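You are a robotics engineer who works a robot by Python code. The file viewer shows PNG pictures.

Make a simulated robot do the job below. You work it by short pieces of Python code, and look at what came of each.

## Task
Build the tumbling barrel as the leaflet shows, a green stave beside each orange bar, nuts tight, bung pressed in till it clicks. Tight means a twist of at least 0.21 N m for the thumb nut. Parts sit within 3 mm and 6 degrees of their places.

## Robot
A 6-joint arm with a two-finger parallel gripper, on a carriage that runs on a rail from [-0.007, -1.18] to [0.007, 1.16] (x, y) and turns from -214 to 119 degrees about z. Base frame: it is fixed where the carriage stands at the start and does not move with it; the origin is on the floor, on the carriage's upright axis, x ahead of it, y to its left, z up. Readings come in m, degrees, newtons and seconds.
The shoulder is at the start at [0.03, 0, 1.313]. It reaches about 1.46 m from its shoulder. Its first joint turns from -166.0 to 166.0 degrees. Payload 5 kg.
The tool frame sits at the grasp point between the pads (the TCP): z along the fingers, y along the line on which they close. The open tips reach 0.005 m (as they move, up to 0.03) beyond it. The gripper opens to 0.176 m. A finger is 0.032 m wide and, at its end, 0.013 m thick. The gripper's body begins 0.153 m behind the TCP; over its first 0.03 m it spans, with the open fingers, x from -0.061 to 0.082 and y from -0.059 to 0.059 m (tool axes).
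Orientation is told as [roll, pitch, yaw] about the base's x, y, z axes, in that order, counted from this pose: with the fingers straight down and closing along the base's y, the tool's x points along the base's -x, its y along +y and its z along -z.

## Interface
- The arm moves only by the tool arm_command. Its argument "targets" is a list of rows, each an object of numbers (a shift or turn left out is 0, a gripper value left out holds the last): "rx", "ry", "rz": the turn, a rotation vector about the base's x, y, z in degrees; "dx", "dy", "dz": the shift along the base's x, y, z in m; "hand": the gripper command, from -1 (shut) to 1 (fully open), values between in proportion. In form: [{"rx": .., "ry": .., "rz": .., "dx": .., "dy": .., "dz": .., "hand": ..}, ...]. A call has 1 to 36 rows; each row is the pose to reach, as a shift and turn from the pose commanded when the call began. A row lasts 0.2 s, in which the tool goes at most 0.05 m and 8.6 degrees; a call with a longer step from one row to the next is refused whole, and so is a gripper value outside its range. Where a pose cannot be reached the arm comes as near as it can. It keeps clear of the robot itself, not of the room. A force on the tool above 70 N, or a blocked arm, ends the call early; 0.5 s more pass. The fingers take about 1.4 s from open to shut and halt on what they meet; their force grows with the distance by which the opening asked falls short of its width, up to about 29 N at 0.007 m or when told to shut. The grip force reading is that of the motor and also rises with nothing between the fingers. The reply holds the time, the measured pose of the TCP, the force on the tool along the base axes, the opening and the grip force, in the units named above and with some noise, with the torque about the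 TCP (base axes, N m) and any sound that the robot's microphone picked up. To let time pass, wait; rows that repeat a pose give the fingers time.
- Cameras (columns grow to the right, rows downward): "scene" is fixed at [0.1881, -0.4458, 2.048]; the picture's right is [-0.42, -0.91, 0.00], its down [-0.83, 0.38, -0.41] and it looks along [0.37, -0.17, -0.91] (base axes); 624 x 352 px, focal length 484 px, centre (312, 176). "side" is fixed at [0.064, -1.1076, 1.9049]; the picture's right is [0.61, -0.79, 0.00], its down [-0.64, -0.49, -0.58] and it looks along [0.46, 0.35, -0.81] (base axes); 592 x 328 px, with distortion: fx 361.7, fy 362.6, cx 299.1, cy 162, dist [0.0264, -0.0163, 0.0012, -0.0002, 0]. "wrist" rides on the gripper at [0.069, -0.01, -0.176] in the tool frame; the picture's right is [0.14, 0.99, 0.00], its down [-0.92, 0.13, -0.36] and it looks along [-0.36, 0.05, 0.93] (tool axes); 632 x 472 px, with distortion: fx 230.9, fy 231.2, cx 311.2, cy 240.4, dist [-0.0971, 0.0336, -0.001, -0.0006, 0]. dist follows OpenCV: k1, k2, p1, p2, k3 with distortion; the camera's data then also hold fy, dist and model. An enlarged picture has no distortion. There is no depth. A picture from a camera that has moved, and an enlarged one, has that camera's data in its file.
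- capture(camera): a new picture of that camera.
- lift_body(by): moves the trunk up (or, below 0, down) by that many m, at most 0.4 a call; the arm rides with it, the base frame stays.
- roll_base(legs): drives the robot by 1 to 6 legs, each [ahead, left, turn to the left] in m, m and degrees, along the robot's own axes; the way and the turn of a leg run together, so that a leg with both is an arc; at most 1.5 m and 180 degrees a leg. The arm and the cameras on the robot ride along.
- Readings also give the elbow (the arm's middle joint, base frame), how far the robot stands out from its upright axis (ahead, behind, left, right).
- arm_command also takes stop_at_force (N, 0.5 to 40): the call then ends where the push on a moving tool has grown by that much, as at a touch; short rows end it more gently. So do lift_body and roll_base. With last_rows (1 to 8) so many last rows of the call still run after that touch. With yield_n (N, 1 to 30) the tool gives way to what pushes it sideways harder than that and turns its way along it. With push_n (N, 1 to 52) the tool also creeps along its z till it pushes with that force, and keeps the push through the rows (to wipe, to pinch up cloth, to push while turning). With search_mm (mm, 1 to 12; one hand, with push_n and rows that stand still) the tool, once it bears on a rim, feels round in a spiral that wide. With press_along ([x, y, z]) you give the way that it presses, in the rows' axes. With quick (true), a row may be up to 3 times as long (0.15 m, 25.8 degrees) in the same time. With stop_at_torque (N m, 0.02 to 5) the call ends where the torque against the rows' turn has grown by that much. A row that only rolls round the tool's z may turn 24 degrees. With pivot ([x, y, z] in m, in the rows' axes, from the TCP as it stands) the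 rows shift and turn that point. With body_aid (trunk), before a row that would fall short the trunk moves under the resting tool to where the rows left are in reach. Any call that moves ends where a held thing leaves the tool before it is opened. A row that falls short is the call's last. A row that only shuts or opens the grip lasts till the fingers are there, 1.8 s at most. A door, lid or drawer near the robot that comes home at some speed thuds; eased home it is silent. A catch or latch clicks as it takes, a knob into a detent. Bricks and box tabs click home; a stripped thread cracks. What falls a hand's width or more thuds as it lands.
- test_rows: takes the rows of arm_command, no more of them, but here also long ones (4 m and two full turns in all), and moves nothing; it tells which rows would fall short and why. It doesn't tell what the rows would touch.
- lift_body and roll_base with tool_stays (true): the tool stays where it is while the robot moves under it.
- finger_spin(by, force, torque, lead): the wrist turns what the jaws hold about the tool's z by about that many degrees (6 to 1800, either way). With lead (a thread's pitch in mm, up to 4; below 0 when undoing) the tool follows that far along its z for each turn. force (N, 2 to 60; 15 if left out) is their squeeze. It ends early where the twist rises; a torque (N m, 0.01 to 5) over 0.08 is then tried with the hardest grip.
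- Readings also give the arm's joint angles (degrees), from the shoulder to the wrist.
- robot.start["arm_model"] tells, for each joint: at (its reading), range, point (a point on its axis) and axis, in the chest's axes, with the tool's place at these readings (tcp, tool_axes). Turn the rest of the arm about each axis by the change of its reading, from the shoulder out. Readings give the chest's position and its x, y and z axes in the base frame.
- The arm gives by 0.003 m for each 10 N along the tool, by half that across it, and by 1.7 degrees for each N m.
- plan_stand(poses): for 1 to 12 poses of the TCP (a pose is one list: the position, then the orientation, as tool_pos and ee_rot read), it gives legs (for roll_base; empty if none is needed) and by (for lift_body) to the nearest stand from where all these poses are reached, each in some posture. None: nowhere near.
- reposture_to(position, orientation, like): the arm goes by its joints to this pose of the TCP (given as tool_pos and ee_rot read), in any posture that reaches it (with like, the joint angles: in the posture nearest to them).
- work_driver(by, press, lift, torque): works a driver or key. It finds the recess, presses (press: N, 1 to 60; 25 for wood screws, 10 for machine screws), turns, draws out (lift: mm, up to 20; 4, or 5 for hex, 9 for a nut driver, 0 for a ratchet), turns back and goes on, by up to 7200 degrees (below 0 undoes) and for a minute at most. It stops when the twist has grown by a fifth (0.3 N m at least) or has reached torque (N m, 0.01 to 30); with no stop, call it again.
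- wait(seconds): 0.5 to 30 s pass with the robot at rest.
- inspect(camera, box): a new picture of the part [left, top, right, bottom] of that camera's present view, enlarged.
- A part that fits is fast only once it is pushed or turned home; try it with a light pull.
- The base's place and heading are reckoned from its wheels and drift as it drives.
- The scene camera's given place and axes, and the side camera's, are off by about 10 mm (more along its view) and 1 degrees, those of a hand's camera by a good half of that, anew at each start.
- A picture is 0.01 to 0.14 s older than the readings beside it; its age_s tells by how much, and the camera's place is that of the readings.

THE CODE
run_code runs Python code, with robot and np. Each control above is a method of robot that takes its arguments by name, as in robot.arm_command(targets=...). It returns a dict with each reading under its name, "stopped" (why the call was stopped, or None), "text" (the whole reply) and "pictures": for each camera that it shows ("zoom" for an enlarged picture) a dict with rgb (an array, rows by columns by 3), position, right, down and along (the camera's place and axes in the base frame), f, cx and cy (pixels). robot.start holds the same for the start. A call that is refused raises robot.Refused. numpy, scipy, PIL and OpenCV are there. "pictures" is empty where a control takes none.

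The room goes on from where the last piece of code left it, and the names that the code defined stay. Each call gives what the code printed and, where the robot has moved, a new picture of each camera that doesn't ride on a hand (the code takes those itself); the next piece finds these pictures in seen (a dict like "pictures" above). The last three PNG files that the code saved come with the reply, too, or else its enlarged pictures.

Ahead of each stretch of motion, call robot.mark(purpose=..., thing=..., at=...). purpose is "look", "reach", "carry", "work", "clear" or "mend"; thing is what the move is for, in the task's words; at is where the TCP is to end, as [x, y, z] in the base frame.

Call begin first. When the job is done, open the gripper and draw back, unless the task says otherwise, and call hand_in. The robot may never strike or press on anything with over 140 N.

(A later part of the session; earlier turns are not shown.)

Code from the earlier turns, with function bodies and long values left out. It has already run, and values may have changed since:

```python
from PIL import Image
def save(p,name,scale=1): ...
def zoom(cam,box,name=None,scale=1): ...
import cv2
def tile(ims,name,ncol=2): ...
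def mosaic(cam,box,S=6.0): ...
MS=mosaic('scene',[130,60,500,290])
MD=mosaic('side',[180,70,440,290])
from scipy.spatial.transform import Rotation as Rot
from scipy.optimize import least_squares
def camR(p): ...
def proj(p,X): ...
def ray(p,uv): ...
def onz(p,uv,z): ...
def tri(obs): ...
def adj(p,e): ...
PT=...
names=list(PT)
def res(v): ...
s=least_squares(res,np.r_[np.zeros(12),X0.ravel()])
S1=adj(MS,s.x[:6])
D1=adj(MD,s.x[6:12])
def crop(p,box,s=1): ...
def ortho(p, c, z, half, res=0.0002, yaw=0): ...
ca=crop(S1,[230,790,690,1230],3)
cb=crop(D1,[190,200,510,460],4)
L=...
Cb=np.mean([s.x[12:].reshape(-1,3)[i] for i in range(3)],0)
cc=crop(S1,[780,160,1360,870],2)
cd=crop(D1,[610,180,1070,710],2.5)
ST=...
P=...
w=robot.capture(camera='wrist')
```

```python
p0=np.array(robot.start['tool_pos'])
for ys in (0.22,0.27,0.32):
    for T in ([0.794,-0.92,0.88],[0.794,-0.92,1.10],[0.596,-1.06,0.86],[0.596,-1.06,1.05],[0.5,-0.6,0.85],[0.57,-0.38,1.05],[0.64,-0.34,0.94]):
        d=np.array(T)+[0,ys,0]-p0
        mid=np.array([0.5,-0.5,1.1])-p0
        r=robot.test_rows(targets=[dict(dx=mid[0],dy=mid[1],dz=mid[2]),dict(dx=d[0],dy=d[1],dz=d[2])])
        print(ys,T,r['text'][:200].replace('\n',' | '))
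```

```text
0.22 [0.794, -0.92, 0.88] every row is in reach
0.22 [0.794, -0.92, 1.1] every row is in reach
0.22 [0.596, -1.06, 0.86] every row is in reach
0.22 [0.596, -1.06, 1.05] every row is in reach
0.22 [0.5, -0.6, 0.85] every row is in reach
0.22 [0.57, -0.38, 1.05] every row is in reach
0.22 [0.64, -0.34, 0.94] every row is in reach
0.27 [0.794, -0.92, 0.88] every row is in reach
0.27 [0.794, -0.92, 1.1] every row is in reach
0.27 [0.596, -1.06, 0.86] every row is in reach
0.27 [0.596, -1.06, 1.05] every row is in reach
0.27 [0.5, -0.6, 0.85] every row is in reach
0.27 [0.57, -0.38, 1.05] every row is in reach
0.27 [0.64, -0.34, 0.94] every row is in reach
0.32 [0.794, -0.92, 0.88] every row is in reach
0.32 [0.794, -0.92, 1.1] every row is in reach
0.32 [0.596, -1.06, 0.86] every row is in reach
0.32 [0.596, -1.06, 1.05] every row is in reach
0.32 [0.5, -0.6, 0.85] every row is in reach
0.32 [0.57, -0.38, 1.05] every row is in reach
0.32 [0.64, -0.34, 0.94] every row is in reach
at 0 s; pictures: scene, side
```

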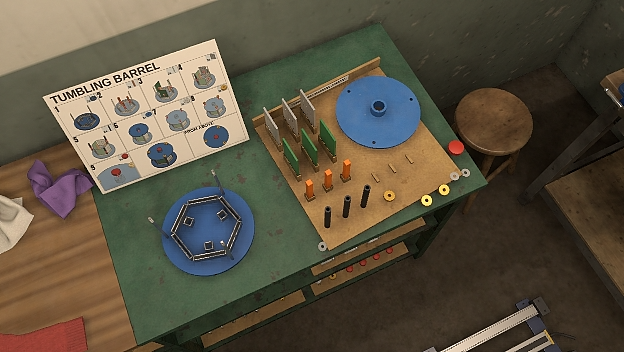

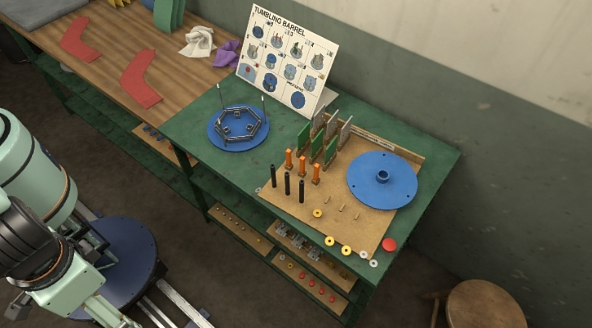

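```python
R0=np.diag([-1.,1,-1])
LAST=robot.start; LOG=[]
def Rof(e): return Rot.from_euler('xyz',e,degrees=True).as_matrix()@R0
def Ryaw(y): return Rof([0,0,y])
def pos(): return np.array(LAST['tool_pos'],float)
def ori(): return Rof(LAST['ee_rot'])
def hcmd(w): return float(np.clip(2*w/0.176-1,-1,1))
HAND=1.0
def show(r,tag=''):
    print(tag,'t',r.get('t'),'pos',r.get('tool_pos'),'rot',r.get('ee_rot'),'F',r.get('force'),'T',r.get('wrist_torque'),'open',r.get('opening'),'grip',r.get('finger_force'),'stopped',r.get('stopped'))
    known=('t:','tool_pos','ee_rot','force:','wrist_torque','opening','finger_force','joint angles','elbow','trunk travel','robot x','stands out','chest')
    for l in r['text'].split('\n'):
        if not l.startswith(known): print('   >',l)
def take(r,tag='',quiet=False):
    global LAST
    if 'tool_pos' in r: LAST=r; LOG.append({k:v for k,v in r.items() if k!='pictures'})
    if not quiet: show(r,tag)
    return r
def mkrows(P,Rs,H):
    p0=pos(); r0=ori(); rows=[]
    for p,R,h in zip(P,Rs,H):
        d=p-p0; rv=np.degrees(Rot.from_matrix(R@r0.T).as_rotvec()) if R is not None else np.zeros(3)
        row=dict(dx=float(d[0]),dy=float(d[1]),dz=float(d[2]),rx=float(rv[0]),ry=float(rv[1]),rz=float(rv[2]))
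        if h is not None: row['hand']=float(h)
        rows.append(row)
    return rows
def plan(way,R=None,hand=None,v=0.04,w=7.5,rspan=(0,1),hspan=(0,1),blend=0.03,nmin=2):
    # smooth path through way points with rounded corners; turn and fingers change along the way
    pts=[pos()]+[np.array(x,float) for x in way]
    path=[pts[0]]
    for i in range(1,len(pts)-1):
        a,b,c=pts[i-1],pts[i],pts[i+1]
        la,lc=np.linalg.norm(a-b),np.linalg.norm(c-b)
        if min(la,lc)<1e-5: path.append(b); continue
        k=min(blend,la*(0.5 if i>1 else 0.9),lc*(0.5 if i<len(pts)-2 else 0.9))
        A=b+(a-b)/la*k; C=b+(c-b)/lc*k
        for t in np.linspace(0,1,9): path.append((1-t)**2*A+2*t*(1-t)*b+t*t*C)
    path.append(pts[-1]); path=np.array(path)
    sl=np.r_[0,np.cumsum(np.linalg.norm(np.diff(path,axis=0),axis=1))]; Lg=max(sl[-1],1e-9)
    r0=ori(); rv=Rot.from_matrix(R@r0.T).as_rotvec() if R is not None else np.zeros(3)
    for n in range(nmin,37):
        tt=np.arange(1,n+1); k=min(3,n/2)
        vel=np.minimum(1,np.minimum(tt-.5,n+.5-tt)/k); u=np.cumsum(vel)/vel.sum()
        ur=np.clip((u-rspan[0])/(rspan[1]-rspan[0]),0,1)
        if np.diff(np.r_[0,u]).max()*Lg<=v and np.diff(np.r_[0,ur]).max()*np.degrees(np.linalg.norm(rv))<=w: break
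    P=np.stack([np.interp(u*Lg,sl,path[:,j]) for j in range(3)],1)
    Rs=[Rot.from_rotvec(rv*x).as_matrix()@r0 for x in ur]
    if hand is None: H=[None]*n
    else:
        uh=np.clip((tt/n-hspan[0])/(hspan[1]-hspan[0]),0,1); H=list(HAND+(hand-HAND)*uh)
    return mkrows(P,Rs,H)
def go(way,R=None,hand=None,tag='',quiet=False,opts={},**k):
    global HAND
    rows=plan(way,R,hand,**k)
    r=robot.arm_command(targets=rows,**opts)
    if hand is not None: HAND=hand
    return take(r,tag or 'go(%d)'%len(rows),quiet)
def mark(purpose,thing,at): robot.mark(purpose=purpose,thing=thing,at=[float(x) for x in at])
mark('reach','orange bar',[-0.014,-0.923,1.105])
r=take(robot.roll_base(legs=[[0,-0.27,0]])); print(r['text'])
```

```text
t 2.2 pos [-0.0156, -0.9271, 1.1047] rot [0.0, 0.0, 0.0] F [-0.2, -0.8, -0.8] T [0.02, 0.06, 0.02] open 0.176 grip 0.1 stopped None
t: 2.2
tool_pos: [-0.0156, -0.9271, 1.1047]
ee_rot: [0.0, 0.0, 0.0]
force: [-0.2, -0.8, -0.8]
wrist_torque: [0.02, 0.06, 0.02]
opening: 0.176
finger_force: 0.1
joint angles: [93.7, 33.3, 0.0, 118.7, 0.0, 28.1, -93.7]
elbow: [0.001, -0.6665, 1.8336]
trunk travel left (down, up): [-0.28, 0.07]
robot x, y, heading: [-0.0017, -0.2724, -0.2]
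stands out: [0.247, 0.247, 1.664, 1.137]
chest position: [-0.0017, -0.2732, 1.3131]
chest axes: [[1.0, -0.0022, -0.0001], [0.0022, 1.0, 0.0001], [0.0001, -0.0001, 1.0]]
at 2 s; pictures: scene, side
```

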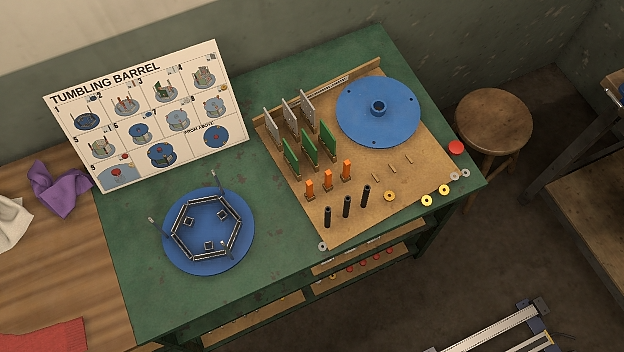

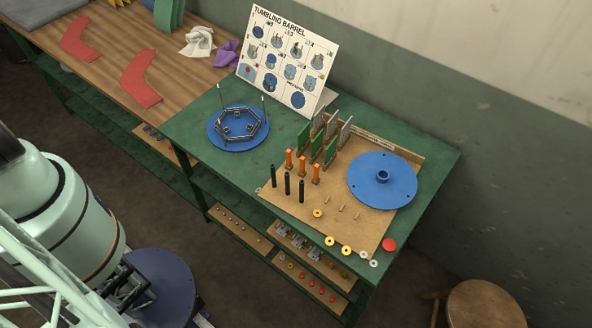

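```python
mark('reach','orange bar',[0.637,-0.63,0.945])
r=go([[0.637,-0.63,1.06]],Ryaw(4.85),hcmd(0.04),v=0.048); print(r['joint angles'],r['elbow'],list(r['pictures']))
def wmosaic(S=3,box=None):
    # undistorted wrist picture from enlarged tiles
    W0,H0=632,472; bw,bh=int(W0/S),int(H0/S)
    x0,y0,x1,y1=box or (0,0,632,400)
    xs=np.linspace(x0,x1-bw,max(1,int(np.ceil((x1-x0-bw)/(bw-14)))+1)); ys=np.linspace(y0,y1-bh,max(1,int(np.ceil((y1-y0-bh)/(bh-14)))+1))
    ps=[zoom('wrist',[x,y,x+bw,y+bh]) for y in ys for x in xs]
    F=230.9*S
    ex=[((0-p['cx'])/p['f'],(0-p['cy'])/p['f'],(p['rgb'].shape[1]-p['cx'])/p['f'],(p['rgb'].shape[0]-p['cy'])/p['f']) for p in ps]; ex=np.array(ex)
    a0,b0,a1,b1=ex[:,0].min(),ex[:,1].min(),ex[:,2].max(),ex[:,3].max()
    W,H=int((a1-a0)*F),int((b1-b0)*F); cx,cy=-a0*F,-b0*F
    acc=np.zeros((H,W,3),np.float32); wt=np.zeros((H,W),np.float32)
    for p in ps:
        s=F/p['f']; M=np.array([[s,0,cx-s*p['cx']+0.5*s-0.5],[0,s,cy-s*p['cy']+0.5*s-0.5]])
        im=p['rgb'].astype(np.float32); h,w=im.shape[:2]
        wx=np.minimum(np.arange(w),np.arange(w)[::-1]).clip(0,30); wy=np.minimum(np.arange(h),np.arange(h)[::-1]).clip(0,30)
        a=cv2.warpAffine(im,M,(W,H),flags=cv2.INTER_CUBIC); b=cv2.warpAffine((wy[:,None]*wx[None,:]).astype(np.float32),M,(W,H))
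        acc+=a*b[...,None]; wt+=b
    q={k:np.mean([p[k] for p in ps],0) for k in('position','right','down','along')}
    q.update(rgb=(acc/np.maximum(wt,1e-6)[...,None]).clip(0,255).astype(np.uint8),f=F,cx=cx,cy=cy,tp=pos(),tR=ori())
    q['spread']=np.std([p['position'] for p in ps],0)
    return q
W1=wmosaic(3); print(W1['rgb'].shape,W1['spread'],W1['position']); save(W1,'a.png',0.75)
zoom('side',[150,40,400,240],'b.png',2)
```

```text
go(18) t 6.2 pos [0.6364, -0.6298, 1.0604] rot [-0.1, 0.2, 4.7] F [-0.2, 0.0, 0.0] T [-0.01, 0.02, 0.0] open 0.0399 grip 0.0 stopped None
   > joints allow a turn about the tool's z of: [200.0, -130.0]
[30.1, 39.2, 0.0, 113.0, -0.5, 27.9, -34.6] [0.4117, -0.4998, 1.7858] []
(1288, 2013, 3) [0. 0. 0.] [ 0.5685 -0.6442  1.2362]
at 6 s; pictures: scene, side, a.png, b.png
```

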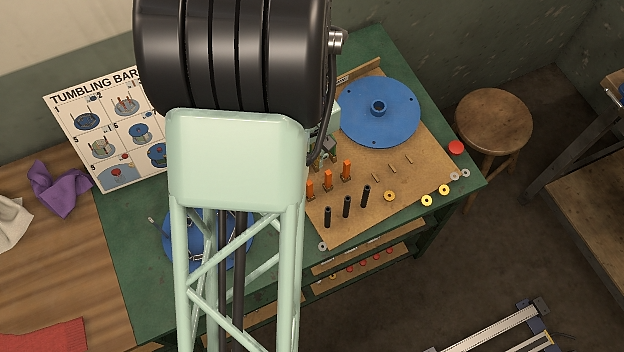

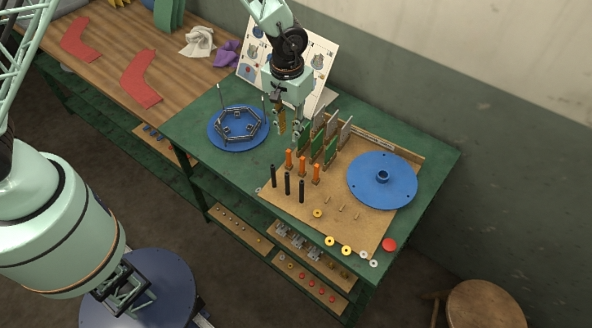

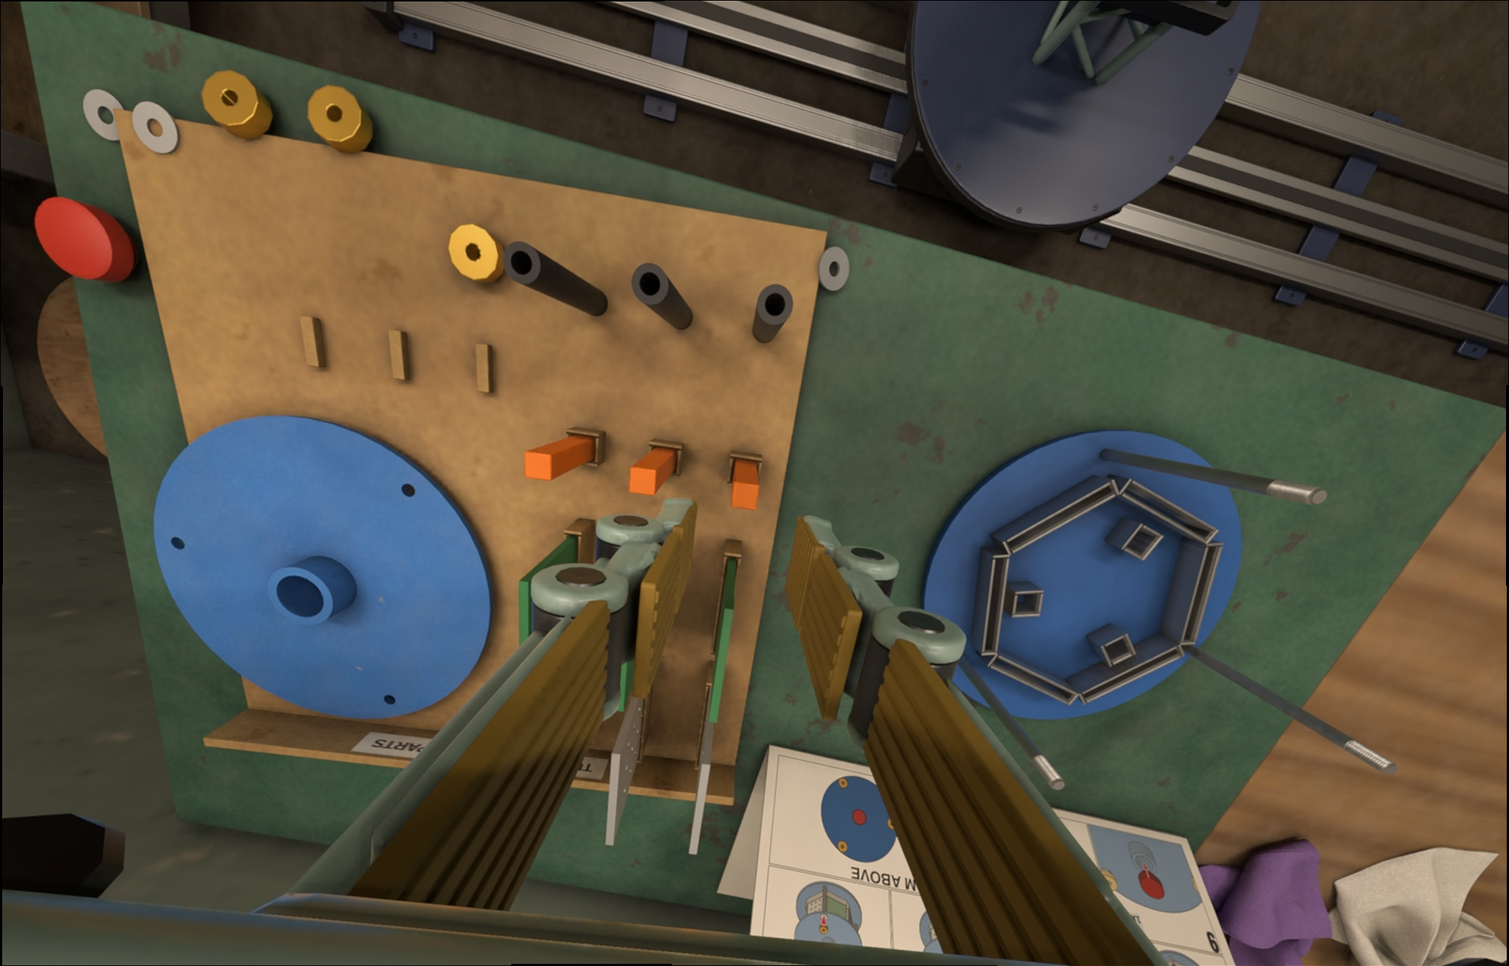

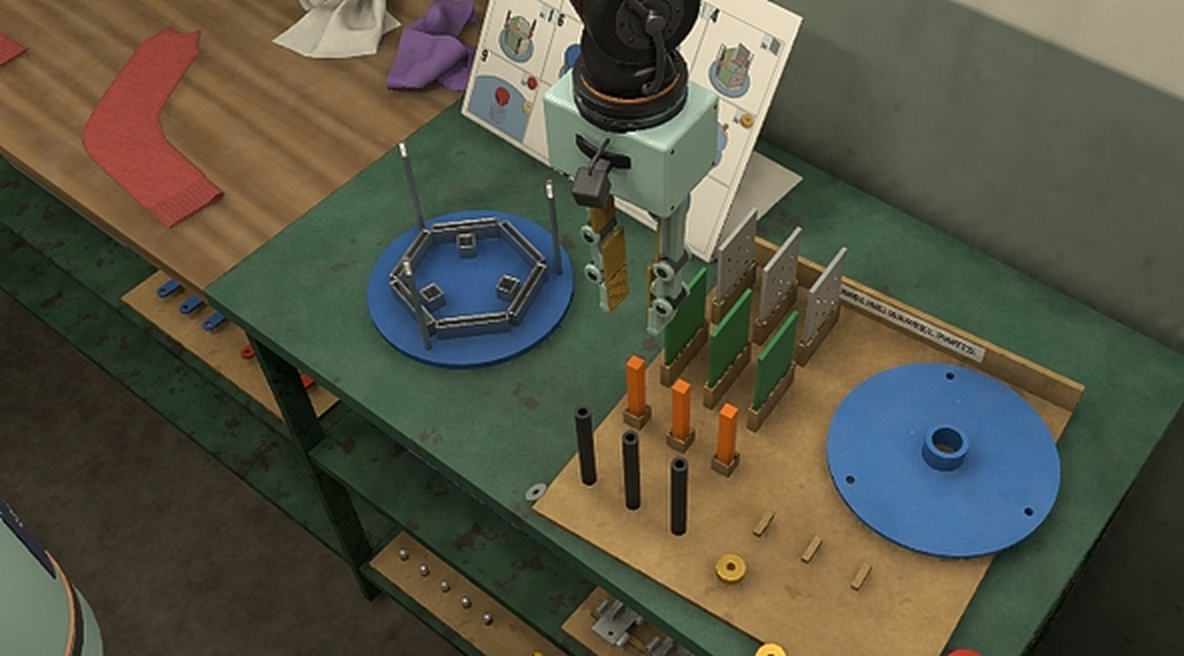

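```python
from scipy.ndimage import map_coordinates, gaussian_filter
def prep(p):
    if '_g' not in p: p['_g']=cv2.GaussianBlur(np.sqrt(p['rgb'].astype(np.float32)+4)*16,(0,0),0.8)
    return p['_g']
def find_edges(p,P,T,rng,thr=2.0):
    g=prep(p); uv=proj(p,P); t=proj(p,P+T*1e-4)-uv; t/=np.linalg.norm(t,axis=1)[:,None]+1e-12
    n=np.stack([-t[:,1],t[:,0]],1); ss=np.arange(-rng-1,rng+1.01,0.25)
    acc=0
    for k in(-1.5,0,1.5):
        Q=uv[:,None,:]+n[:,None,:]*ss[None,:,None]+t[:,None,:]*k-0.5
        acc=acc+cv2.remap(g,Q[...,0].astype(np.float32),Q[...,1].astype(np.float32),cv2.INTER_LINEAR,borderMode=cv2.BORDER_REPLICATE)/3
    d=np.linalg.norm(acc[:,4:]-acc[:,:-4],axis=2); sc=ss[2:-2]
    wgt=np.exp(-0.5*(sc/(rng*1.0))**2)
    loc=np.zeros_like(d,bool); loc[:,1:-1]=(d[:,1:-1]>=d[:,:-2])&(d[:,1:-1]>=d[:,2:])
    i=np.argmax(d*wgt*loc,1).clip(2,len(sc)-3); ar=np.arange(len(i))
    ww=np.stack([d[ar,i+k] for k in(-2,-1,0,1,2)],1); den=ww[:,0]+ww[:,4]-2*ww[:,2]
    off=sc[i]+np.where(den<-1e-6,(ww[:,0]-ww[:,4])/(2*np.minimum(den,-1e-6)),0).clip(-.5,.5)*0.5
    H,W=g.shape[:2]; ok=(d[ar,i]>thr)&loc[ar,i]&(uv[:,0]>3)&(uv[:,1]>3)&(uv[:,0]<W-3)&(uv[:,1]<H-3)
    return uv+n*off[:,None],n,ok,d[ar,i]
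def fit_edges(views,model,x0,rngs=(8,5,3,2),prior=None,fs=0.6,thr=3.0):
    x=np.array(x0,float); xs=np.array(x0,float)
    for rng in rngs:
        E=[find_edges(p,*model(x,p),rng,thr) for p in views]
        def f(y):
            r=[(((proj(p,model(y,p)[0])-e[0])*e[1]).sum(1)*np.minimum(1,e[3]/10))[e[2]] for p,e in zip(views,E)]
            r=np.concatenate(r); c=max(fs,rng/4); r=np.sign(r)*c*np.sqrt(np.log1p((r/c)**2))
            return np.r_[r,(y-xs)/np.array(prior)] if prior is not None else r
        x=least_squares(f,x,x_scale='jac').x
    rr=[np.abs(((proj(p,model(x,p)[0])-e[0])*e[1]).sum(1)) for p,e in zip(views,E)]
    q=[(round(float(np.mean((r<1.0)&e[2])),2),round(float(np.median(r[e[2]])) if e[2].any() else 9,2)) for r,e in zip(rr,E)]
    return x,q
def Rz(a): return Rot.from_euler('z',a,degrees=True).as_matrix()
def circ(c,r,R=np.eye(3),n=40,a0=0,a1=360):
    a=np.radians(a0+(np.arange(n)+.5)/n*(a1-a0))
    return np.array(c)+np.stack([np.cos(a),np.sin(a),0*a],1)@R.T*r, np.stack([-np.sin(a),np.cos(a),0*a],1)@R.T
def seg(a,b,n=8,m=0.08):
    a=np.array(a,float); b=np.array(b,float); t=np.linspace(m,1-m,n)[:,None]
    return a+(b-a)*t, np.tile((b-a)/np.linalg.norm(b-a),(n,1))
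def cat(*L): return np.vstack([l[0] for l in L]),np.vstack([l[1] for l in L])
def poly(V,n=8,m=0.12): return cat(*[seg(V[i-1],V[i],n if np.isscalar(n) else n[i],m) for i in range(len(V))])
def rect(c,lx,ly,R=np.eye(3),n=8): return poly(np.array(c)+np.array([[1,1,0],[-1,1,0],[-1,-1,0],[1,-1,0]])*[lx/2,ly/2,0]@R.T,n)
def overlay(p,P,margin=25,size=400):
    uv=proj(p,P); lo=uv.min(0)-margin; hi=uv.max(0)+margin; c=(lo+hi)/2; h=(hi-lo).max()/2; s=size/(2*h)
    M=np.array([[s,0,-(c[0]-h)*s+.5*s-.5],[0,s,-(c[1]-h)*s+.5*s-.5]])
    im=cv2.warpAffine(p['rgb'],M,(size,size),flags=cv2.INTER_CUBIC)
    for u in (uv-(c-h))*s-.5: cv2.circle(im,(int(round(u[0]*16)),int(round(u[1]*16))),16,(255,0,255),-1,cv2.LINE_AA,4)
    return im
MAP=dict(zip(names,s.x[12:].reshape(-1,3)))
wp={'rodA':(1389,767),'rodB':(1058,785),'rodC':(1319,496),'sl1':(775,300),'sl2':(650,283),'sl3':(521,262),'bar1':(745,498),'bar2':(643,481),'bar3':(538,465),'lh1':(389,699),'lh2':(177,543),'lh3':(408,490),'nut1':(473,251),'nut2':(334,112),'nut3':(229,97),'w1':(834,268),'w2':(155,127),'w3':(105,114),'tc1':(826,232),'tc2':(114,110),'leaf':(770,746)}
def pnp(p,X,uv,sp=0.02,sr=0.03,c=1.0):
    def f(e):
        r=(proj(adj(p,e),X)-uv).ravel(); return np.r_[r,e[:3]/sp,e[3:]/sr]
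    o=least_squares(f,np.zeros(6),loss='soft_l1',f_scale=c,x_scale='jac'); return adj(p,o.x),o.x,np.linalg.norm(proj(adj(p,o.x),X)-uv,axis=1)
W1a,e,rr=pnp(W1,np.array([MAP[n] for n in wp]),np.array(list(wp.values()))/0.75)
print(e,dict(zip(wp,rr.round(1))))
V3=[S1,D1,W1a]; ims=[]
m=lambda x,p: cat(circ(x[:3],x[3]),circ(x[:3],x[4]))
for n in('sl1','sl2','sl3'):
    x,q=fit_edges(V3,m,np.r_[MAP[n],.008,.0047],rngs=(4,3,2)); print(n,x,q)
ims+=[overlay(p,m(x,p)[0]) for p in V3]
m=lambda x,p: circ(x[:3],x[3])
for n in('lh1','lh2','lh3'):
    x,q=fit_edges(V3,m,np.r_[MAP[n],.0047],rngs=(4,3,2)); print(n,x,q)
ims+=[overlay(p,m(x,p)[0]) for p in V3]
for n in('rodA','rodB','rodC'):
    x,q=fit_edges(V3,m,np.r_[MAP[n],.003],rngs=(3,2)); print(n,x,q)
ims+=[overlay(p,m(x,p)[0]) for p in V3]
tile(ims,'a.png',3)
```

```text
[ 0.0131  0.0007 -0.0178 -0.0008  0.0051  0.0057] {'rodA': np.float64(3.1), 'rodB': np.float64(1.1), 'rodC': np.float64(3.7), 'sl1': np.float64(3.4), 'sl2': np.float64(1.4), 'sl3': np.float64(2.0), 'bar1': np.float64(4.0), 'bar2': np.float64(1.2), 'bar3': np.float64(0.6), 'lh1': np.float64(1.4), 'lh2': np.float64(1.1), 'lh3': np.float64(0.7), 'nut1': np.float64(1.3), 'nut2': np.float64(1.6), 'nut3': np.float64(0.7), 'w1': np.float64(0.8), 'w2': np.float64(1.1), 'w3': np.float64(1.3), 'tc1': np.float64(2.1), 'tc2': np.float64(2.7), 'leaf': np.float64(1.1)}
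sl1 [ 0.547  -0.6372  0.9588  0.008   0.0044] [(0.44, 1.09), (0.97, 0.38), (0.97, 0.14)]
sl2 [ 0.5517 -0.6928  0.9589  0.0081  0.0044] [(0.4, 1.18), (0.97, 0.23), (0.97, 0.19)]
sl3 [ 0.5564 -0.7484  0.959   0.0081  0.0044] [(0.39, 1.2), (0.97, 0.19), (0.99, 0.21)]
lh1 [ 0.8892 -0.8741  0.8501  0.0045] [(1.0, 0.36), (1.0, 0.13), (1.0, 0.35)]
lh2 [ 0.7853 -1.0251  0.8506  0.0046] [(1.0, 0.22), (1.0, 0.59), (1.0, 0.15)]
lh3 [ 0.7061 -0.8596  0.8505  0.0046] [(1.0, 0.31), (1.0, 0.24), (1.0, 0.21)]
rodA [ 0.6961 -0.2469  0.9848  0.003 ] [(1.0, 0.08), (0.82, 0.51), (0.28, 0.94)]
rodB [ 0.7473 -0.4229  0.9869  0.003 ] [(1.0, 0.14), (0.88, 0.41), (0.82, 0.27)]
rodC [ 0.5698 -0.38    0.9847  0.003 ] [(1.0, 0.05), (0.55, 0.78), (0.47, 0.27)]
at 6 s; pictures: a.png
```

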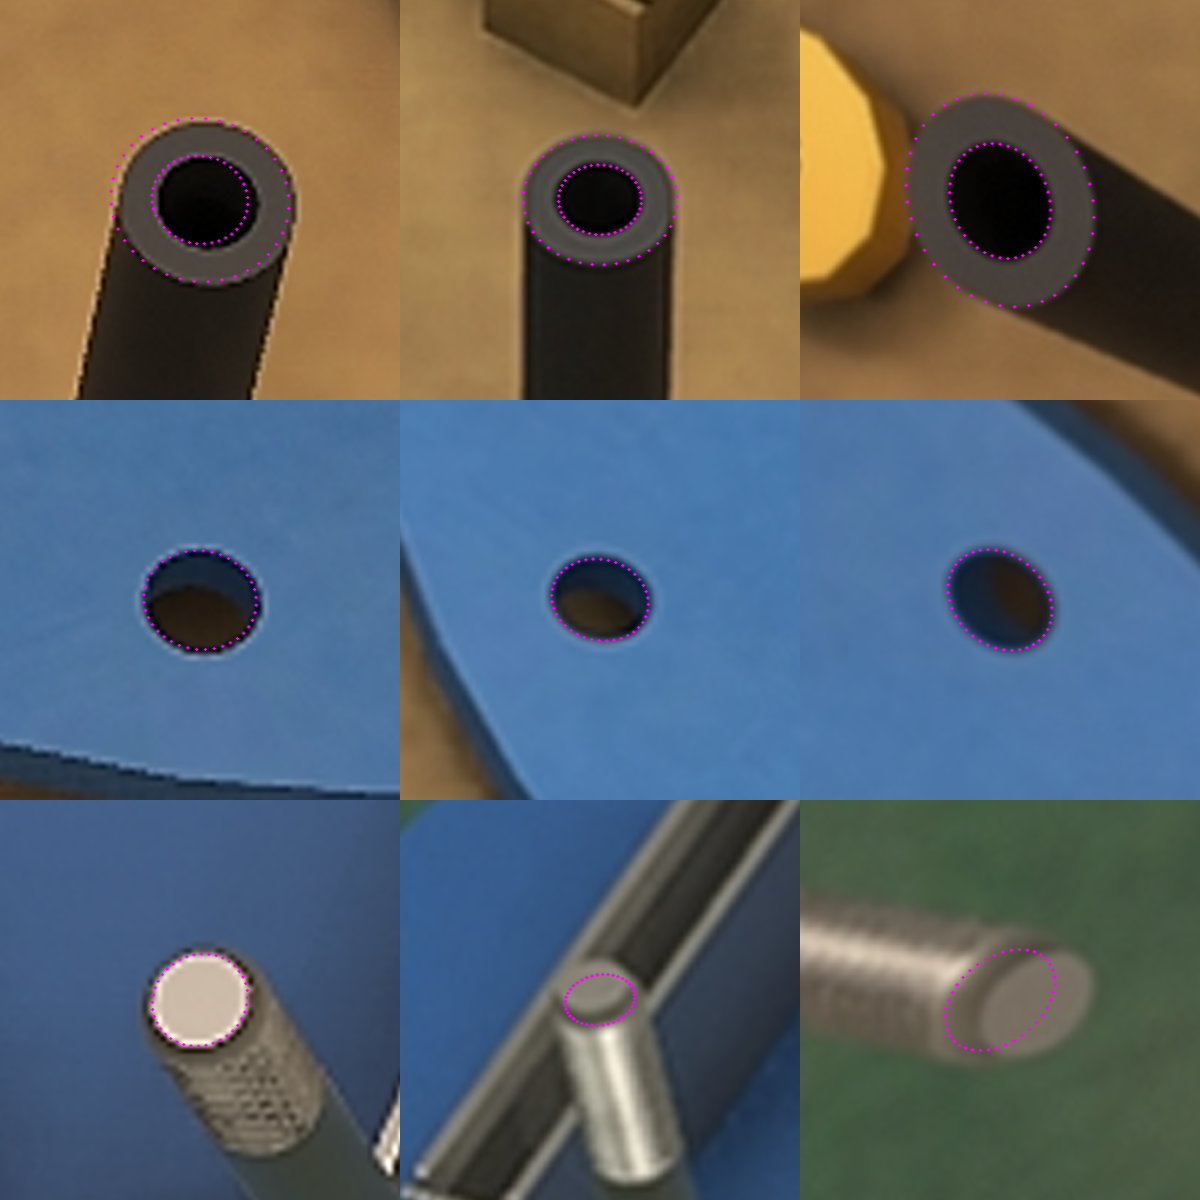

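```python
for n,(a,b) in ST.items():
    A=tri([(cc,a[0]),(cd,a[1])])[0]; B=tri([(cc,b[0]),(cd,b[1])])[0]; MAP[n]=(A+B)/2
TY=4.85
def lmodel(n,c):
    if n.startswith('sl'): return cat(circ(c,.008),circ(c,.0044))
    if n.startswith('lh'): return circ(c,.0046)
    if n.startswith('rod'): return circ(c,.003)
    if n.startswith('bar'): return rect(c,.013,.013,Rz(TY))
    if n in('w2','w3'): return cat(circ(c,.012),circ(c,.0043))
    if n[0] in 'gy': return rect(c,.075,.005,Rz(TY),n=[5,20,5,20][::-1] if False else 10)
    if n=='neck': return cat(circ(c,.021),circ(c,.015))
    if n=='bung': return circ(c,.021)
def meas(p,n,X,uv=None,rngs=(4,3,2)):
    if uv is not None:
        o,d=ray(p,uv); X=o+d*np.dot(X-o,d)
    d=X-p['position']; d/=np.linalg.norm(d); a=np.cross(d,p['right']); a/=np.linalg.norm(a); b=np.cross(d,a)
    m=lambda x,p: lmodel(n,X+a*x[0]+b*x[1])
    x,q=fit_edges([p],m,[0,0],rngs=rngs,prior=[.01,.01])
    return proj(p,X+a*x[0]+b*x[1])[0],q[0],overlay(p,m(x,p)[0],margin=10,size=150)
for n,x0 in(('neck',[.021,.015]),('w2',[.012,.0043]),('w3',[.012,.0043])):
    m=lambda x,p: cat(circ(x[:3],x[3]),circ(x[:3],x[4]))
    x,q=fit_edges([S1,D1],m,np.r_[MAP[n],x0],rngs=(6,4,3,2)); print(n,x,q); MAP[n]=x[:3]
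x,q=fit_edges([S1,D1],lambda x,p:circ(x[:3],x[3]),np.r_[MAP['bung'],.02],rngs=(6,4,3,2)); print('bung',x,q)
x,q=fit_edges([S1,D1],lambda x,p:rect(x[:3],x[3],x[4],Rz(x[5])),np.r_[MAP['bar2'],.013,.013,TY],rngs=(4,3,2)); print('bar',x,q)
x,q=fit_edges([S1,D1],lambda x,p:rect(x[:3],x[3],x[4],Rz(x[5])),np.r_[MAP['g2'],.075,.005,TY],rngs=(3,2)); print('g2',x,q)
LN=['rodA','rodB','rodC','sl1','sl2','sl3','bar1','bar2','bar3','lh1','lh2','lh3','neck','w2','w3','g1','g2','g3','y1','y2','y3']
OBS={'S':{},'D':{},'W1':{}}; ims=[]
PT['rodA']=((116,950),(225,78)); PT['rodB']=((494,664),(494,154)); PT['rodC']=((551,1092),(233,294))
for k,p in(('S',S1),('D',D1),('W1',W1a)):
    for n in LN:
        uv=None
        if k=='W1':
            if n[0] in 'gy': continue
            if n in wp: uv=np.array(wp[n])/.75
        elif n.startswith('rod'): uv=PT[n][k=='D']
        u,q,im=meas(p,n,MAP[n],uv,rngs=(2,1.5) if n.startswith('rod') else (4,3,2)); OBS[k][n]=u; 
        cv2.putText(im,k+n+' %.2f'%q[0],(2,12),0,.4,(255,255,255),1); ims.append(im)
tile(ims,'a.png',10)
```

```text
neck [ 0.7931 -0.9194  0.8763  0.0223  0.0161] [(1.0, 0.22), (0.97, 0.45)]
w2 [ 0.5241 -1.0126  0.8392  0.0122  0.0044] [(1.0, 0.17), (1.0, 0.2)]
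w3 [ 0.523  -1.0504  0.8288  0.0122  0.0043] [(0.95, 0.19), (1.0, 0.18)]
bung [ 0.5953 -1.0598  0.8494  0.0214] [(1.0, 0.34), (1.0, 0.4)]
bar [ 0.642  -0.6854  0.9386  0.0137  0.0137  5.989 ] [(1.0, 0.16), (1.0, 0.33)]
g2 [ 0.7384 -0.6773  0.9583  0.0751  0.005   4.8425] [(1.0, 0.17), (1.0, 0.35)]
at 6 s; pictures: a.png
```

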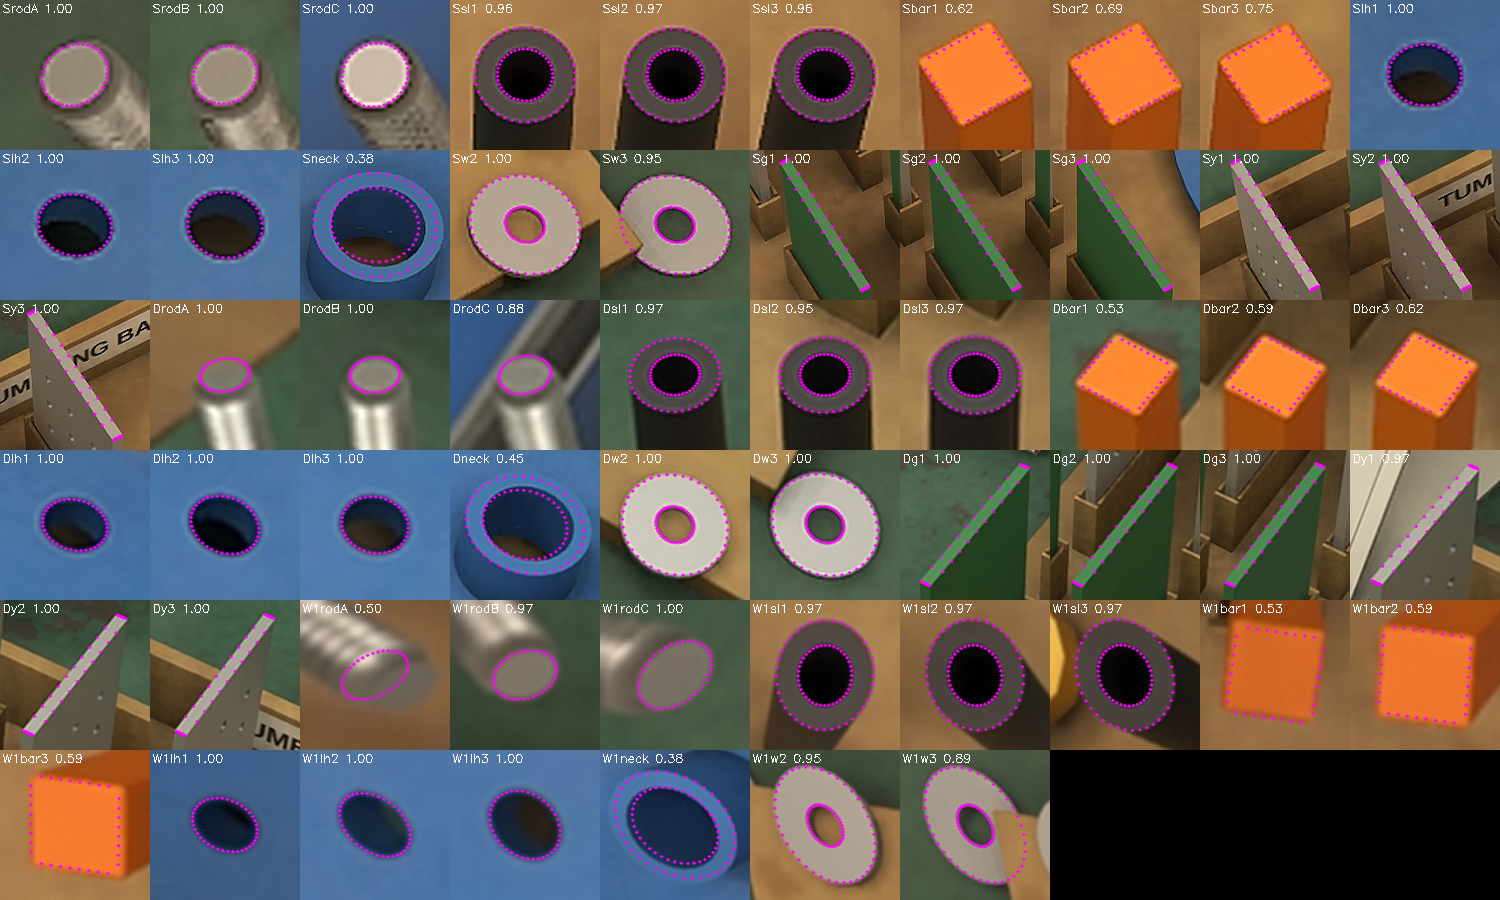

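```python
def lmodel(n,c):
    if n.startswith('sl'): return cat(circ(c,.008),circ(c,.0044))
    if n.startswith('lh'): return circ(c,.0046)
    if n.startswith('rod'): return circ(c,.003)
    if n.startswith('bar'): return rect(c,.0137,.0137,Rz(TY+.5))
    if n in('w2','w3'): return cat(circ(c,.0122),circ(c,.0043))
    if n[0] in 'gy': return rect(c,.075,.005,Rz(TY),10)
    if n=='neck': return cat(circ(c,.0223),circ(c,.0161))
    if n=='bung': return circ(c,.0214)
for k,p in(('S',S1),('D',D1),('W1',W1a)):
    for n in ['bar1','bar2','bar3','neck']:
        u,q,im=meas(p,n,MAP[n],OBS[k][n]); OBS[k][n]=u; print(k,n,q)
del OBS['W1']['rodA']
FD=zoom('side',[255,95,325,150]); FW=zoom('wrist',[250,175,390,280])
save(FD,'a.png',2); save(FW,'b.png',2); print(FD['f'],FW['f'],FD['rgb'].shape,FW['rgb'].shape)
```

```text
S bar1 (1.0, 0.11)
S bar2 (1.0, 0.11)
S bar3 (1.0, 0.16)
S neck (1.0, 0.06)
D bar1 (1.0, 0.2)
D bar2 (1.0, 0.18)
D bar3 (1.0, 0.19)
D neck (0.97, 0.07)
W1 bar1 (0.97, 0.34)
W1 bar2 (1.0, 0.08)
W1 bar3 (1.0, 0.33)
W1 neck (0.96, 0.2)
2164.3 1022.3 (328, 592, 3) (472, 632, 3)
at 6 s; pictures: a.png, b.png
```

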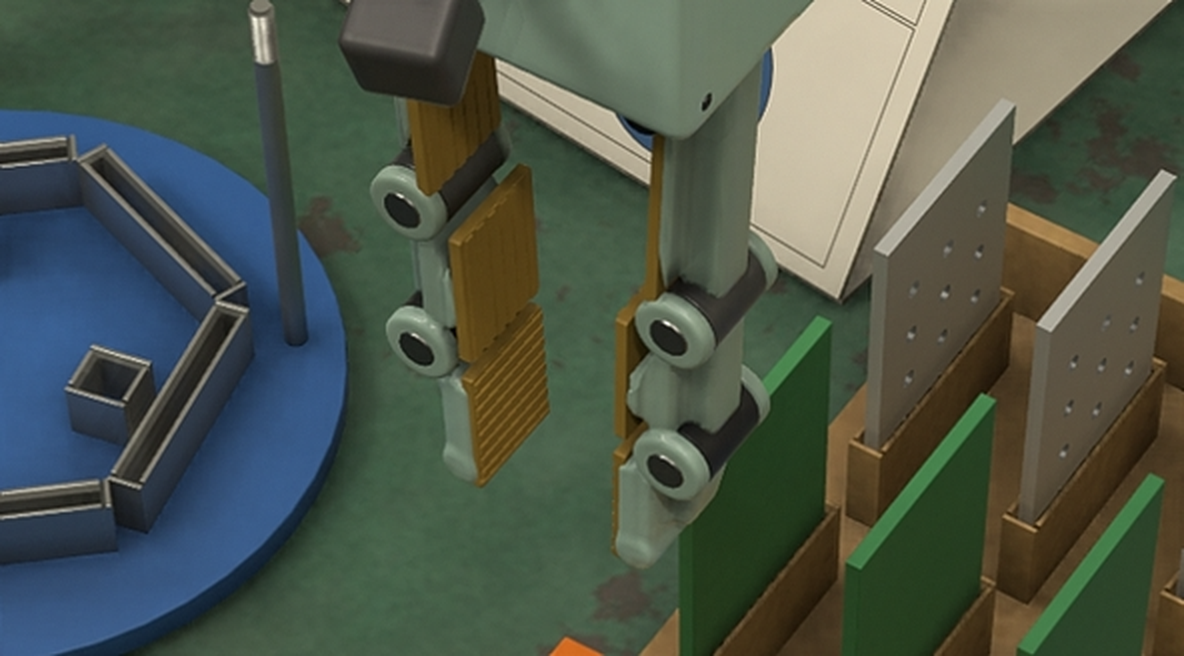

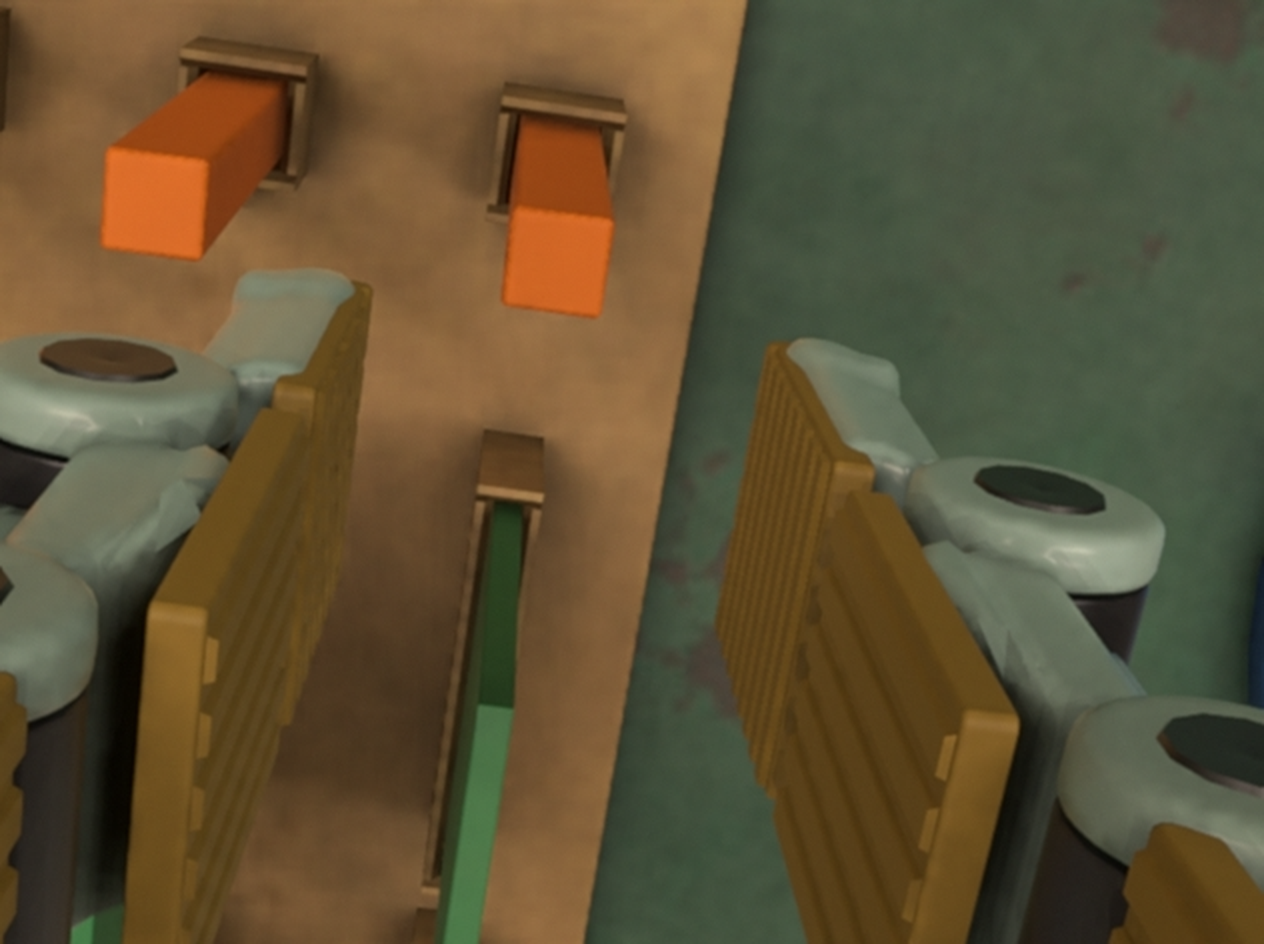

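```python
def convert(pa,uv,pb):  # same camera, other crop
    uv=np.array(uv,float); return (uv-[pa['cx'],pa['cy']])/pa['f']*pb['f']+[pb['cx'],pb['cy']]
# nominal hand camera in the tool frame
HEp=W1['tR'].T@(W1['position']-W1['tp']); HER=W1['tR'].T@camR(W1); print(HEp,HER.T)
w0=robot.start['pictures']['wrist']; r_=Rof(robot.start['ee_rot']); print(r_.T@(w0['position']-np.array(robot.start['tool_pos'])),(r_.T@camR(w0)).T)
WV={'W1':W1}
# finger features: (name, sx, sy) -> pixel
FOBS=[('W1','D',('cap1',1,1),convert(FD,np.array((416,348))/2,MD)),('W1','D',('cap1',1,-1),convert(FD,np.array((664,469))/2,MD)),
('W1','D',('cap2',1,1),convert(FD,np.array((402,209))/2,MD)),('W1','D',('cap2',1,-1),convert(FD,np.array((668,338))/2,MD)),
('W1','D',('tip',1,1),convert(FD,np.array((483,487))/2,MD)),('W1','D',('tip',-1,1),convert(FD,np.array((550,412))/2,MD)),('W1','D',('tip',1,-1),convert(FD,np.array((613,552))/2,MD)),
('W1','D',('top',1,1),convert(FD,np.array((472,376))/2,MD)),('W1','D',('top',-1,1),convert(FD,np.array((541,306))/2,MD)),
('W1','W',('cap1',1,1),convert(FW,np.array((1039,489))/2,W1)),('W1','W',('cap1',1,-1),convert(FW,np.array((108,359))/2,W1)),
('W1','W',('cap2',1,1),np.array((920,622))/.75),('W1','W',('cap2',1,-1),np.array((581,577))/.75),
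('W1','W',('tip',1,1),convert(FW,np.array((769,345))/2,W1)),('W1','W',('tip',-1,1),convert(FW,np.array((715,627))/2,W1)),('W1','W',('tip',1,-1),convert(FW,np.array((372,289))/2,W1)),
('W1','W',('top',1,1),convert(FW,np.array((838,461))/2,W1)),('W1','W',('top',-1,1),convert(FW,np.array((757,785))/2,W1)),('W1','W',('top',1,-1),convert(FW,np.array((313,392))/2,W1)),('W1','W',('top',-1,-1),convert(FW,np.array((291,722))/2,W1))]
FP={'cap1':[.022,.036,-.015],'cap2':[.022,.04,-.06],'tip':[.016,.02,.028],'top':[.016,.02,-.012]}
def toolpose(w,pe):
    return w['tp']+pe[:3],Rot.from_rotvec(pe[3:]).as_matrix()@w['tR']
def wcam(w,he,pe=np.zeros(6)):
    tp,tR=toolpose(w,pe); q=dict(w); R=tR@Rot.from_rotvec(he[3:]).as_matrix()@HER
    q['position']=tp+tR@(HEp+he[:3]); q['right'],q['down'],q['along']=R.T; return q
class Par:
    def __init__(s,d): s.k=list(d); s.n=[np.size(d[k]) for k in s.k]; s.x=np.concatenate([np.ravel(d[k]) for k in s.k]).astype(float); s.o=np.r_[0,np.cumsum(s.n)]
    def un(s,x): return {k:x[s.o[i]:s.o[i+1]] for i,k in enumerate(s.k)}
CAL={'S':s.x[:6].copy(),'D':s.x[6:12].copy(),'he':np.zeros(6)}
CAL.update({'f'+k:np.array(v) for k,v in FP.items()}); CAL.update({n:MAP[n].copy() for n in LN})
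def bundle(verbose=True,sp=.0004,sr=.0015):
    global CAL,SC,DC
    for k in WV: CAL.setdefault('pe'+k,np.zeros(6))
    P=Par(CAL)
    def f(x,ret=False):
        c=P.un(x); cams={'S':adj(MS,c['S']),'D':adj(MD,c['D'])}
        for k,w in WV.items(): cams[k]=wcam(w,c['he'],c['pe'+k])
        r=[];d={}
        for k,o in OBS.items():
            if not o: continue
            e=proj(cams[k],np.array([c[n] for n in o]))-np.array(list(o.values())); r.append(e.ravel()/.3); d[k]=dict(zip(o,np.linalg.norm(e,axis=1).round(1).tolist()))
        d['f']=[]
        for k,cam,(n,sx,sy),uv in FOBS:
            tp,tR=toolpose(WV[k],c['pe'+k]); X=tp+tR@(c['f'+n]*[sx,sy,1]); e=proj(cams[k if cam=='W' else cam],X)[0]-uv
            r.append(e/(.6 if n.startswith('cap') else 1.2)); d['f'].append(round(float(np.linalg.norm(e)),1))
        if ret: return d
        r=np.concatenate(r); r=np.sign(r)*2*np.sqrt(np.log1p((r/2)**2))
        pr=[c['S'][:3]/.009,c['S'][3:]/.012,c['D'][:3]/.009,c['D'][3:]/.012,c['he'][:3]/.004,c['he'][3:]/.007,[(c['ftip'][1]-.02)/.0004,(c['ftip'][0]-.016)/.001,(c['ftip'][2]-.028)/.002]]
        for k in WV: pr+=[c['pe'+k][:3]/sp,c['pe'+k][3:]/sr]
        for g in (['rodA','rodB','rodC'],['sl1','sl2','sl3'],['bar1','bar2','bar3'],['lh1','lh2','lh3'],['g1','g2','g3','y1','y2','y3']):
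            z=np.array([c[n][2] for n in g]); pr.append((z-z.mean())/.0001)
        pr.append((c['neck'][:2]-(c['lh1']+c['lh2']+c['lh3'])[:2]/3)/.0001)
        return np.concatenate([r]+pr)
    o=least_squares(f,P.x,x_scale='jac',max_nfev=200); CAL=P.un(o.x)
    SC=adj(MS,CAL['S']); DC=adj(MD,CAL['D'])
    sd=P.un(np.sqrt(np.diag(np.linalg.pinv(o.jac.T@o.jac))))
    if verbose:
        print('cost',o.cost,f(o.x,True))
        for k in CAL:
            if verbose>1 or k in('S','D','he') or k.startswith(('pe','f')): print(k,CAL[k],sd[k])
# start near the wrist solution
for n in LN: CAL[n]=CAL[n]+[-.008,0,.012]
CAL['S'][:3]+=[-.008,0,.012]; CAL['D'][:3]+=[-.008,0,.012]
bundle(2)
```

```text
[ 0.0695 -0.0091 -0.1755] [[ 0.1415  0.9899 -0.0002]
 [-0.9224  0.1318 -0.3629]
 [-0.3593  0.0515  0.9318]]
[ 0.0686 -0.0102 -0.1752] [[ 0.1351  0.9908  0.001 ]
 [-0.9233  0.1263 -0.3627]
 [-0.3595  0.0481  0.9319]]
cost 19.39169041952669 {'S': {'rodA': 0.1, 'rodB': 0.0, 'rodC': 0.0, 'sl1': 0.1, 'sl2': 0.2, 'sl3': 0.1, 'bar1': 0.2, 'bar2': 0.0, 'bar3': 0.3, 'lh1': 0.0, 'lh2': 0.1, 'lh3': 0.1, 'neck': 0.1, 'w2': 0.1, 'w3': 0.1, 'g1': 0.0, 'g2': 0.1, 'g3': 0.1, 'y1': 0.0, 'y2': 0.0, 'y3': 0.0}, 'D': {'rodA': 0.1, 'rodB': 0.1, 'rodC': 0.0, 'sl1': 0.1, 'sl2': 0.2, 'sl3': 0.1, 'bar1': 0.1, 'bar2': 0.1, 'bar3': 0.1, 'lh1': 0.1, 'lh2': 0.1, 'lh3': 0.1, 'neck': 0.1, 'w2': 0.0, 'w3': 0.0, 'g1': 0.1, 'g2': 0.1, 'g3': 0.1, 'y1': 0.0, 'y2': 0.0, 'y3': 0.1}, 'W1': {'rodB': 0.0, 'rodC': 0.1, 'sl1': 0.1, 'sl2': 0.2, 'sl3': 0.1, 'bar1': 0.2, 'bar2': 0.1, 'bar3': 0.2, 'lh1': 0.1, 'lh2': 0.1, 'lh3': 0.0, 'neck': 0.0, 'w2': 0.0, 'w3': 0.1}, 'f': [0.5, 0.2, 1.0, 0.3, 0.6, 0.4, 1.0, 4.0, 2.0, 0.1, 0.0, 0.4, 0.2, 0.8, 0.8, 0.8, 2.4, 3.0, 0.5, 4.2]}
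S [ 0.0024 -0.0018  0.0022  0.0129 -0.0078 -0.0068] [0.0028 0.0019 0.0053 0.0013 0.0013 0.0021]
D [ 0.0008  0.002   0.0009  0.003  -0.0071  0.0006] [0.0035 0.0031 0.0047 0.0012 0.0013 0.0021]
he [-0.0064 -0.      0.0004 -0.0003  0.0051 -0.002 ] [0.0006 0.0003 0.0019 0.0014 0.0018 0.0015]
fcap1 [ 0.0174  0.0378 -0.017 ] [0.0004 0.0003 0.0019]
fcap2 [ 0.017   0.0391 -0.0662] [0.0004 0.0003 0.0019]
ftip [0.0156 0.0203 0.028 ] [0.0002 0.0002 0.0018]
ftop [ 0.0153  0.0218 -0.011 ] [0.0002 0.0003 0.0019]
rodA [ 0.6884 -0.2543  1.0082] [0.001  0.0022 0.0021]
rodB [ 0.7389 -0.427   1.0082] [0.0009 0.0013 0.0021]
rodC [ 0.5641 -0.3843  1.0082] [0.0008 0.0015 0.0021]
sl1 [ 0.5409 -0.6372  0.9802] [0.0007 0.0005 0.0021]
sl2 [ 0.5454 -0.6919  0.9802] [0.0007 0.0006 0.0021]
sl3 [ 0.5498 -0.7467  0.9802] [0.0007 0.0008 0.0021]
bar1 [ 0.6305 -0.6298  0.9597] [0.0005 0.0004 0.0022]
bar2 [ 0.6349 -0.6846  0.9597] [0.0006 0.0005 0.0022]
bar3 [ 0.6394 -0.7394  0.9597] [0.0006 0.0007 0.0022]
lh1 [ 0.8755 -0.8703  0.8745] [0.0016 0.0015 0.0025]
lh2 [ 0.7732 -1.0183  0.8745] [0.0013 0.0022 0.0025]
lh3 [ 0.6963 -0.8557  0.8745] [0.0009 0.0014 0.0025]
neck [ 0.7817 -0.9148  0.8994] [0.0012 0.0017 0.0024]
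w2 [ 0.5173 -1.0055  0.8626] [0.0011 0.0022 0.0026]
w3 [ 0.516  -1.0425  0.8527] [0.0012 0.0024 0.0026]
g1 [ 0.7251 -0.6222  0.9793] [0.0008 0.0005 0.0021]
g2 [ 0.7295 -0.677   0.9793] [0.0008 0.0006 0.0021]
g3 [ 0.734  -0.7318  0.9793] [0.0009 0.0008 0.0021]
y1 [ 0.8297 -0.6138  0.9793] [0.0013 0.0006 0.0021]
y2 [ 0.8341 -0.6685  0.9793] [0.0013 0.0007 0.0021]
y3 [ 0.8386 -0.7233  0.9793] [0.0013 0.0008 0.0021]
peW1 [-0.     -0.     -0.      0.0007  0.0002  0.0001] [0.0004 0.0004 0.0004 0.0013 0.0015 0.0015]
at 6 s; pictures: none, as the robot has not moved
```

```python
for i in range(2):
    r=robot.wait(seconds=0.5); show(r); p=zoom('wrist',[250,175,390,280]); R=Rof(r['ee_rot'])
    print(p['position'],R.T@(p['position']-np.array(r['tool_pos'])),(R.T@camR(p)).T[0],(R.T@camR(p)).T[2], r['joint angles'])
print(W1['position'],W1['right'],p['right'])
```

```text
t 6.7 pos [0.6362, -0.6302, 1.0608] rot [-0.1, -0.2, 4.9] F [0.5, 0.1, -0.1] T [-0.03, 0.01, -0.03] open 0.0399 grip 0.0 stopped None
   > mean force: [0.13, 0.08, -0.43]
[ 0.5672 -0.6453  1.2368] [ 0.0694 -0.0095 -0.1762] [ 0.1372  0.9905 -0.0008] [-0.3585  0.0504  0.9322] [30.2, 39.1, 0.0, 113.1, 0.1, 27.6, -35.3]
 t 7.2 pos [0.6362, -0.6302, 1.0608] rot [-0.1, -0.2, 4.9] F [0.4, -0.1, -0.3] T [-0.02, -0.01, -0.02] open 0.0399 grip 0.1 stopped None
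   > mean force: [0.06, 0.13, 0.07]
[ 0.5671 -0.6453  1.2368] [ 0.0695 -0.0095 -0.1762] [ 0.1372  0.9905 -0.0009] [-0.3588  0.0505  0.9321] [30.2, 39.1, 0.0, 113.1, 0.2, 27.5, -35.3]
[ 0.5685 -0.6442  1.2362] [-0.2221  0.975  -0.001 ] [-0.2213  0.9752 -0.0013]
at 7 s; pictures: scene, side, 106_zoom.png, 108_zoom.png
```

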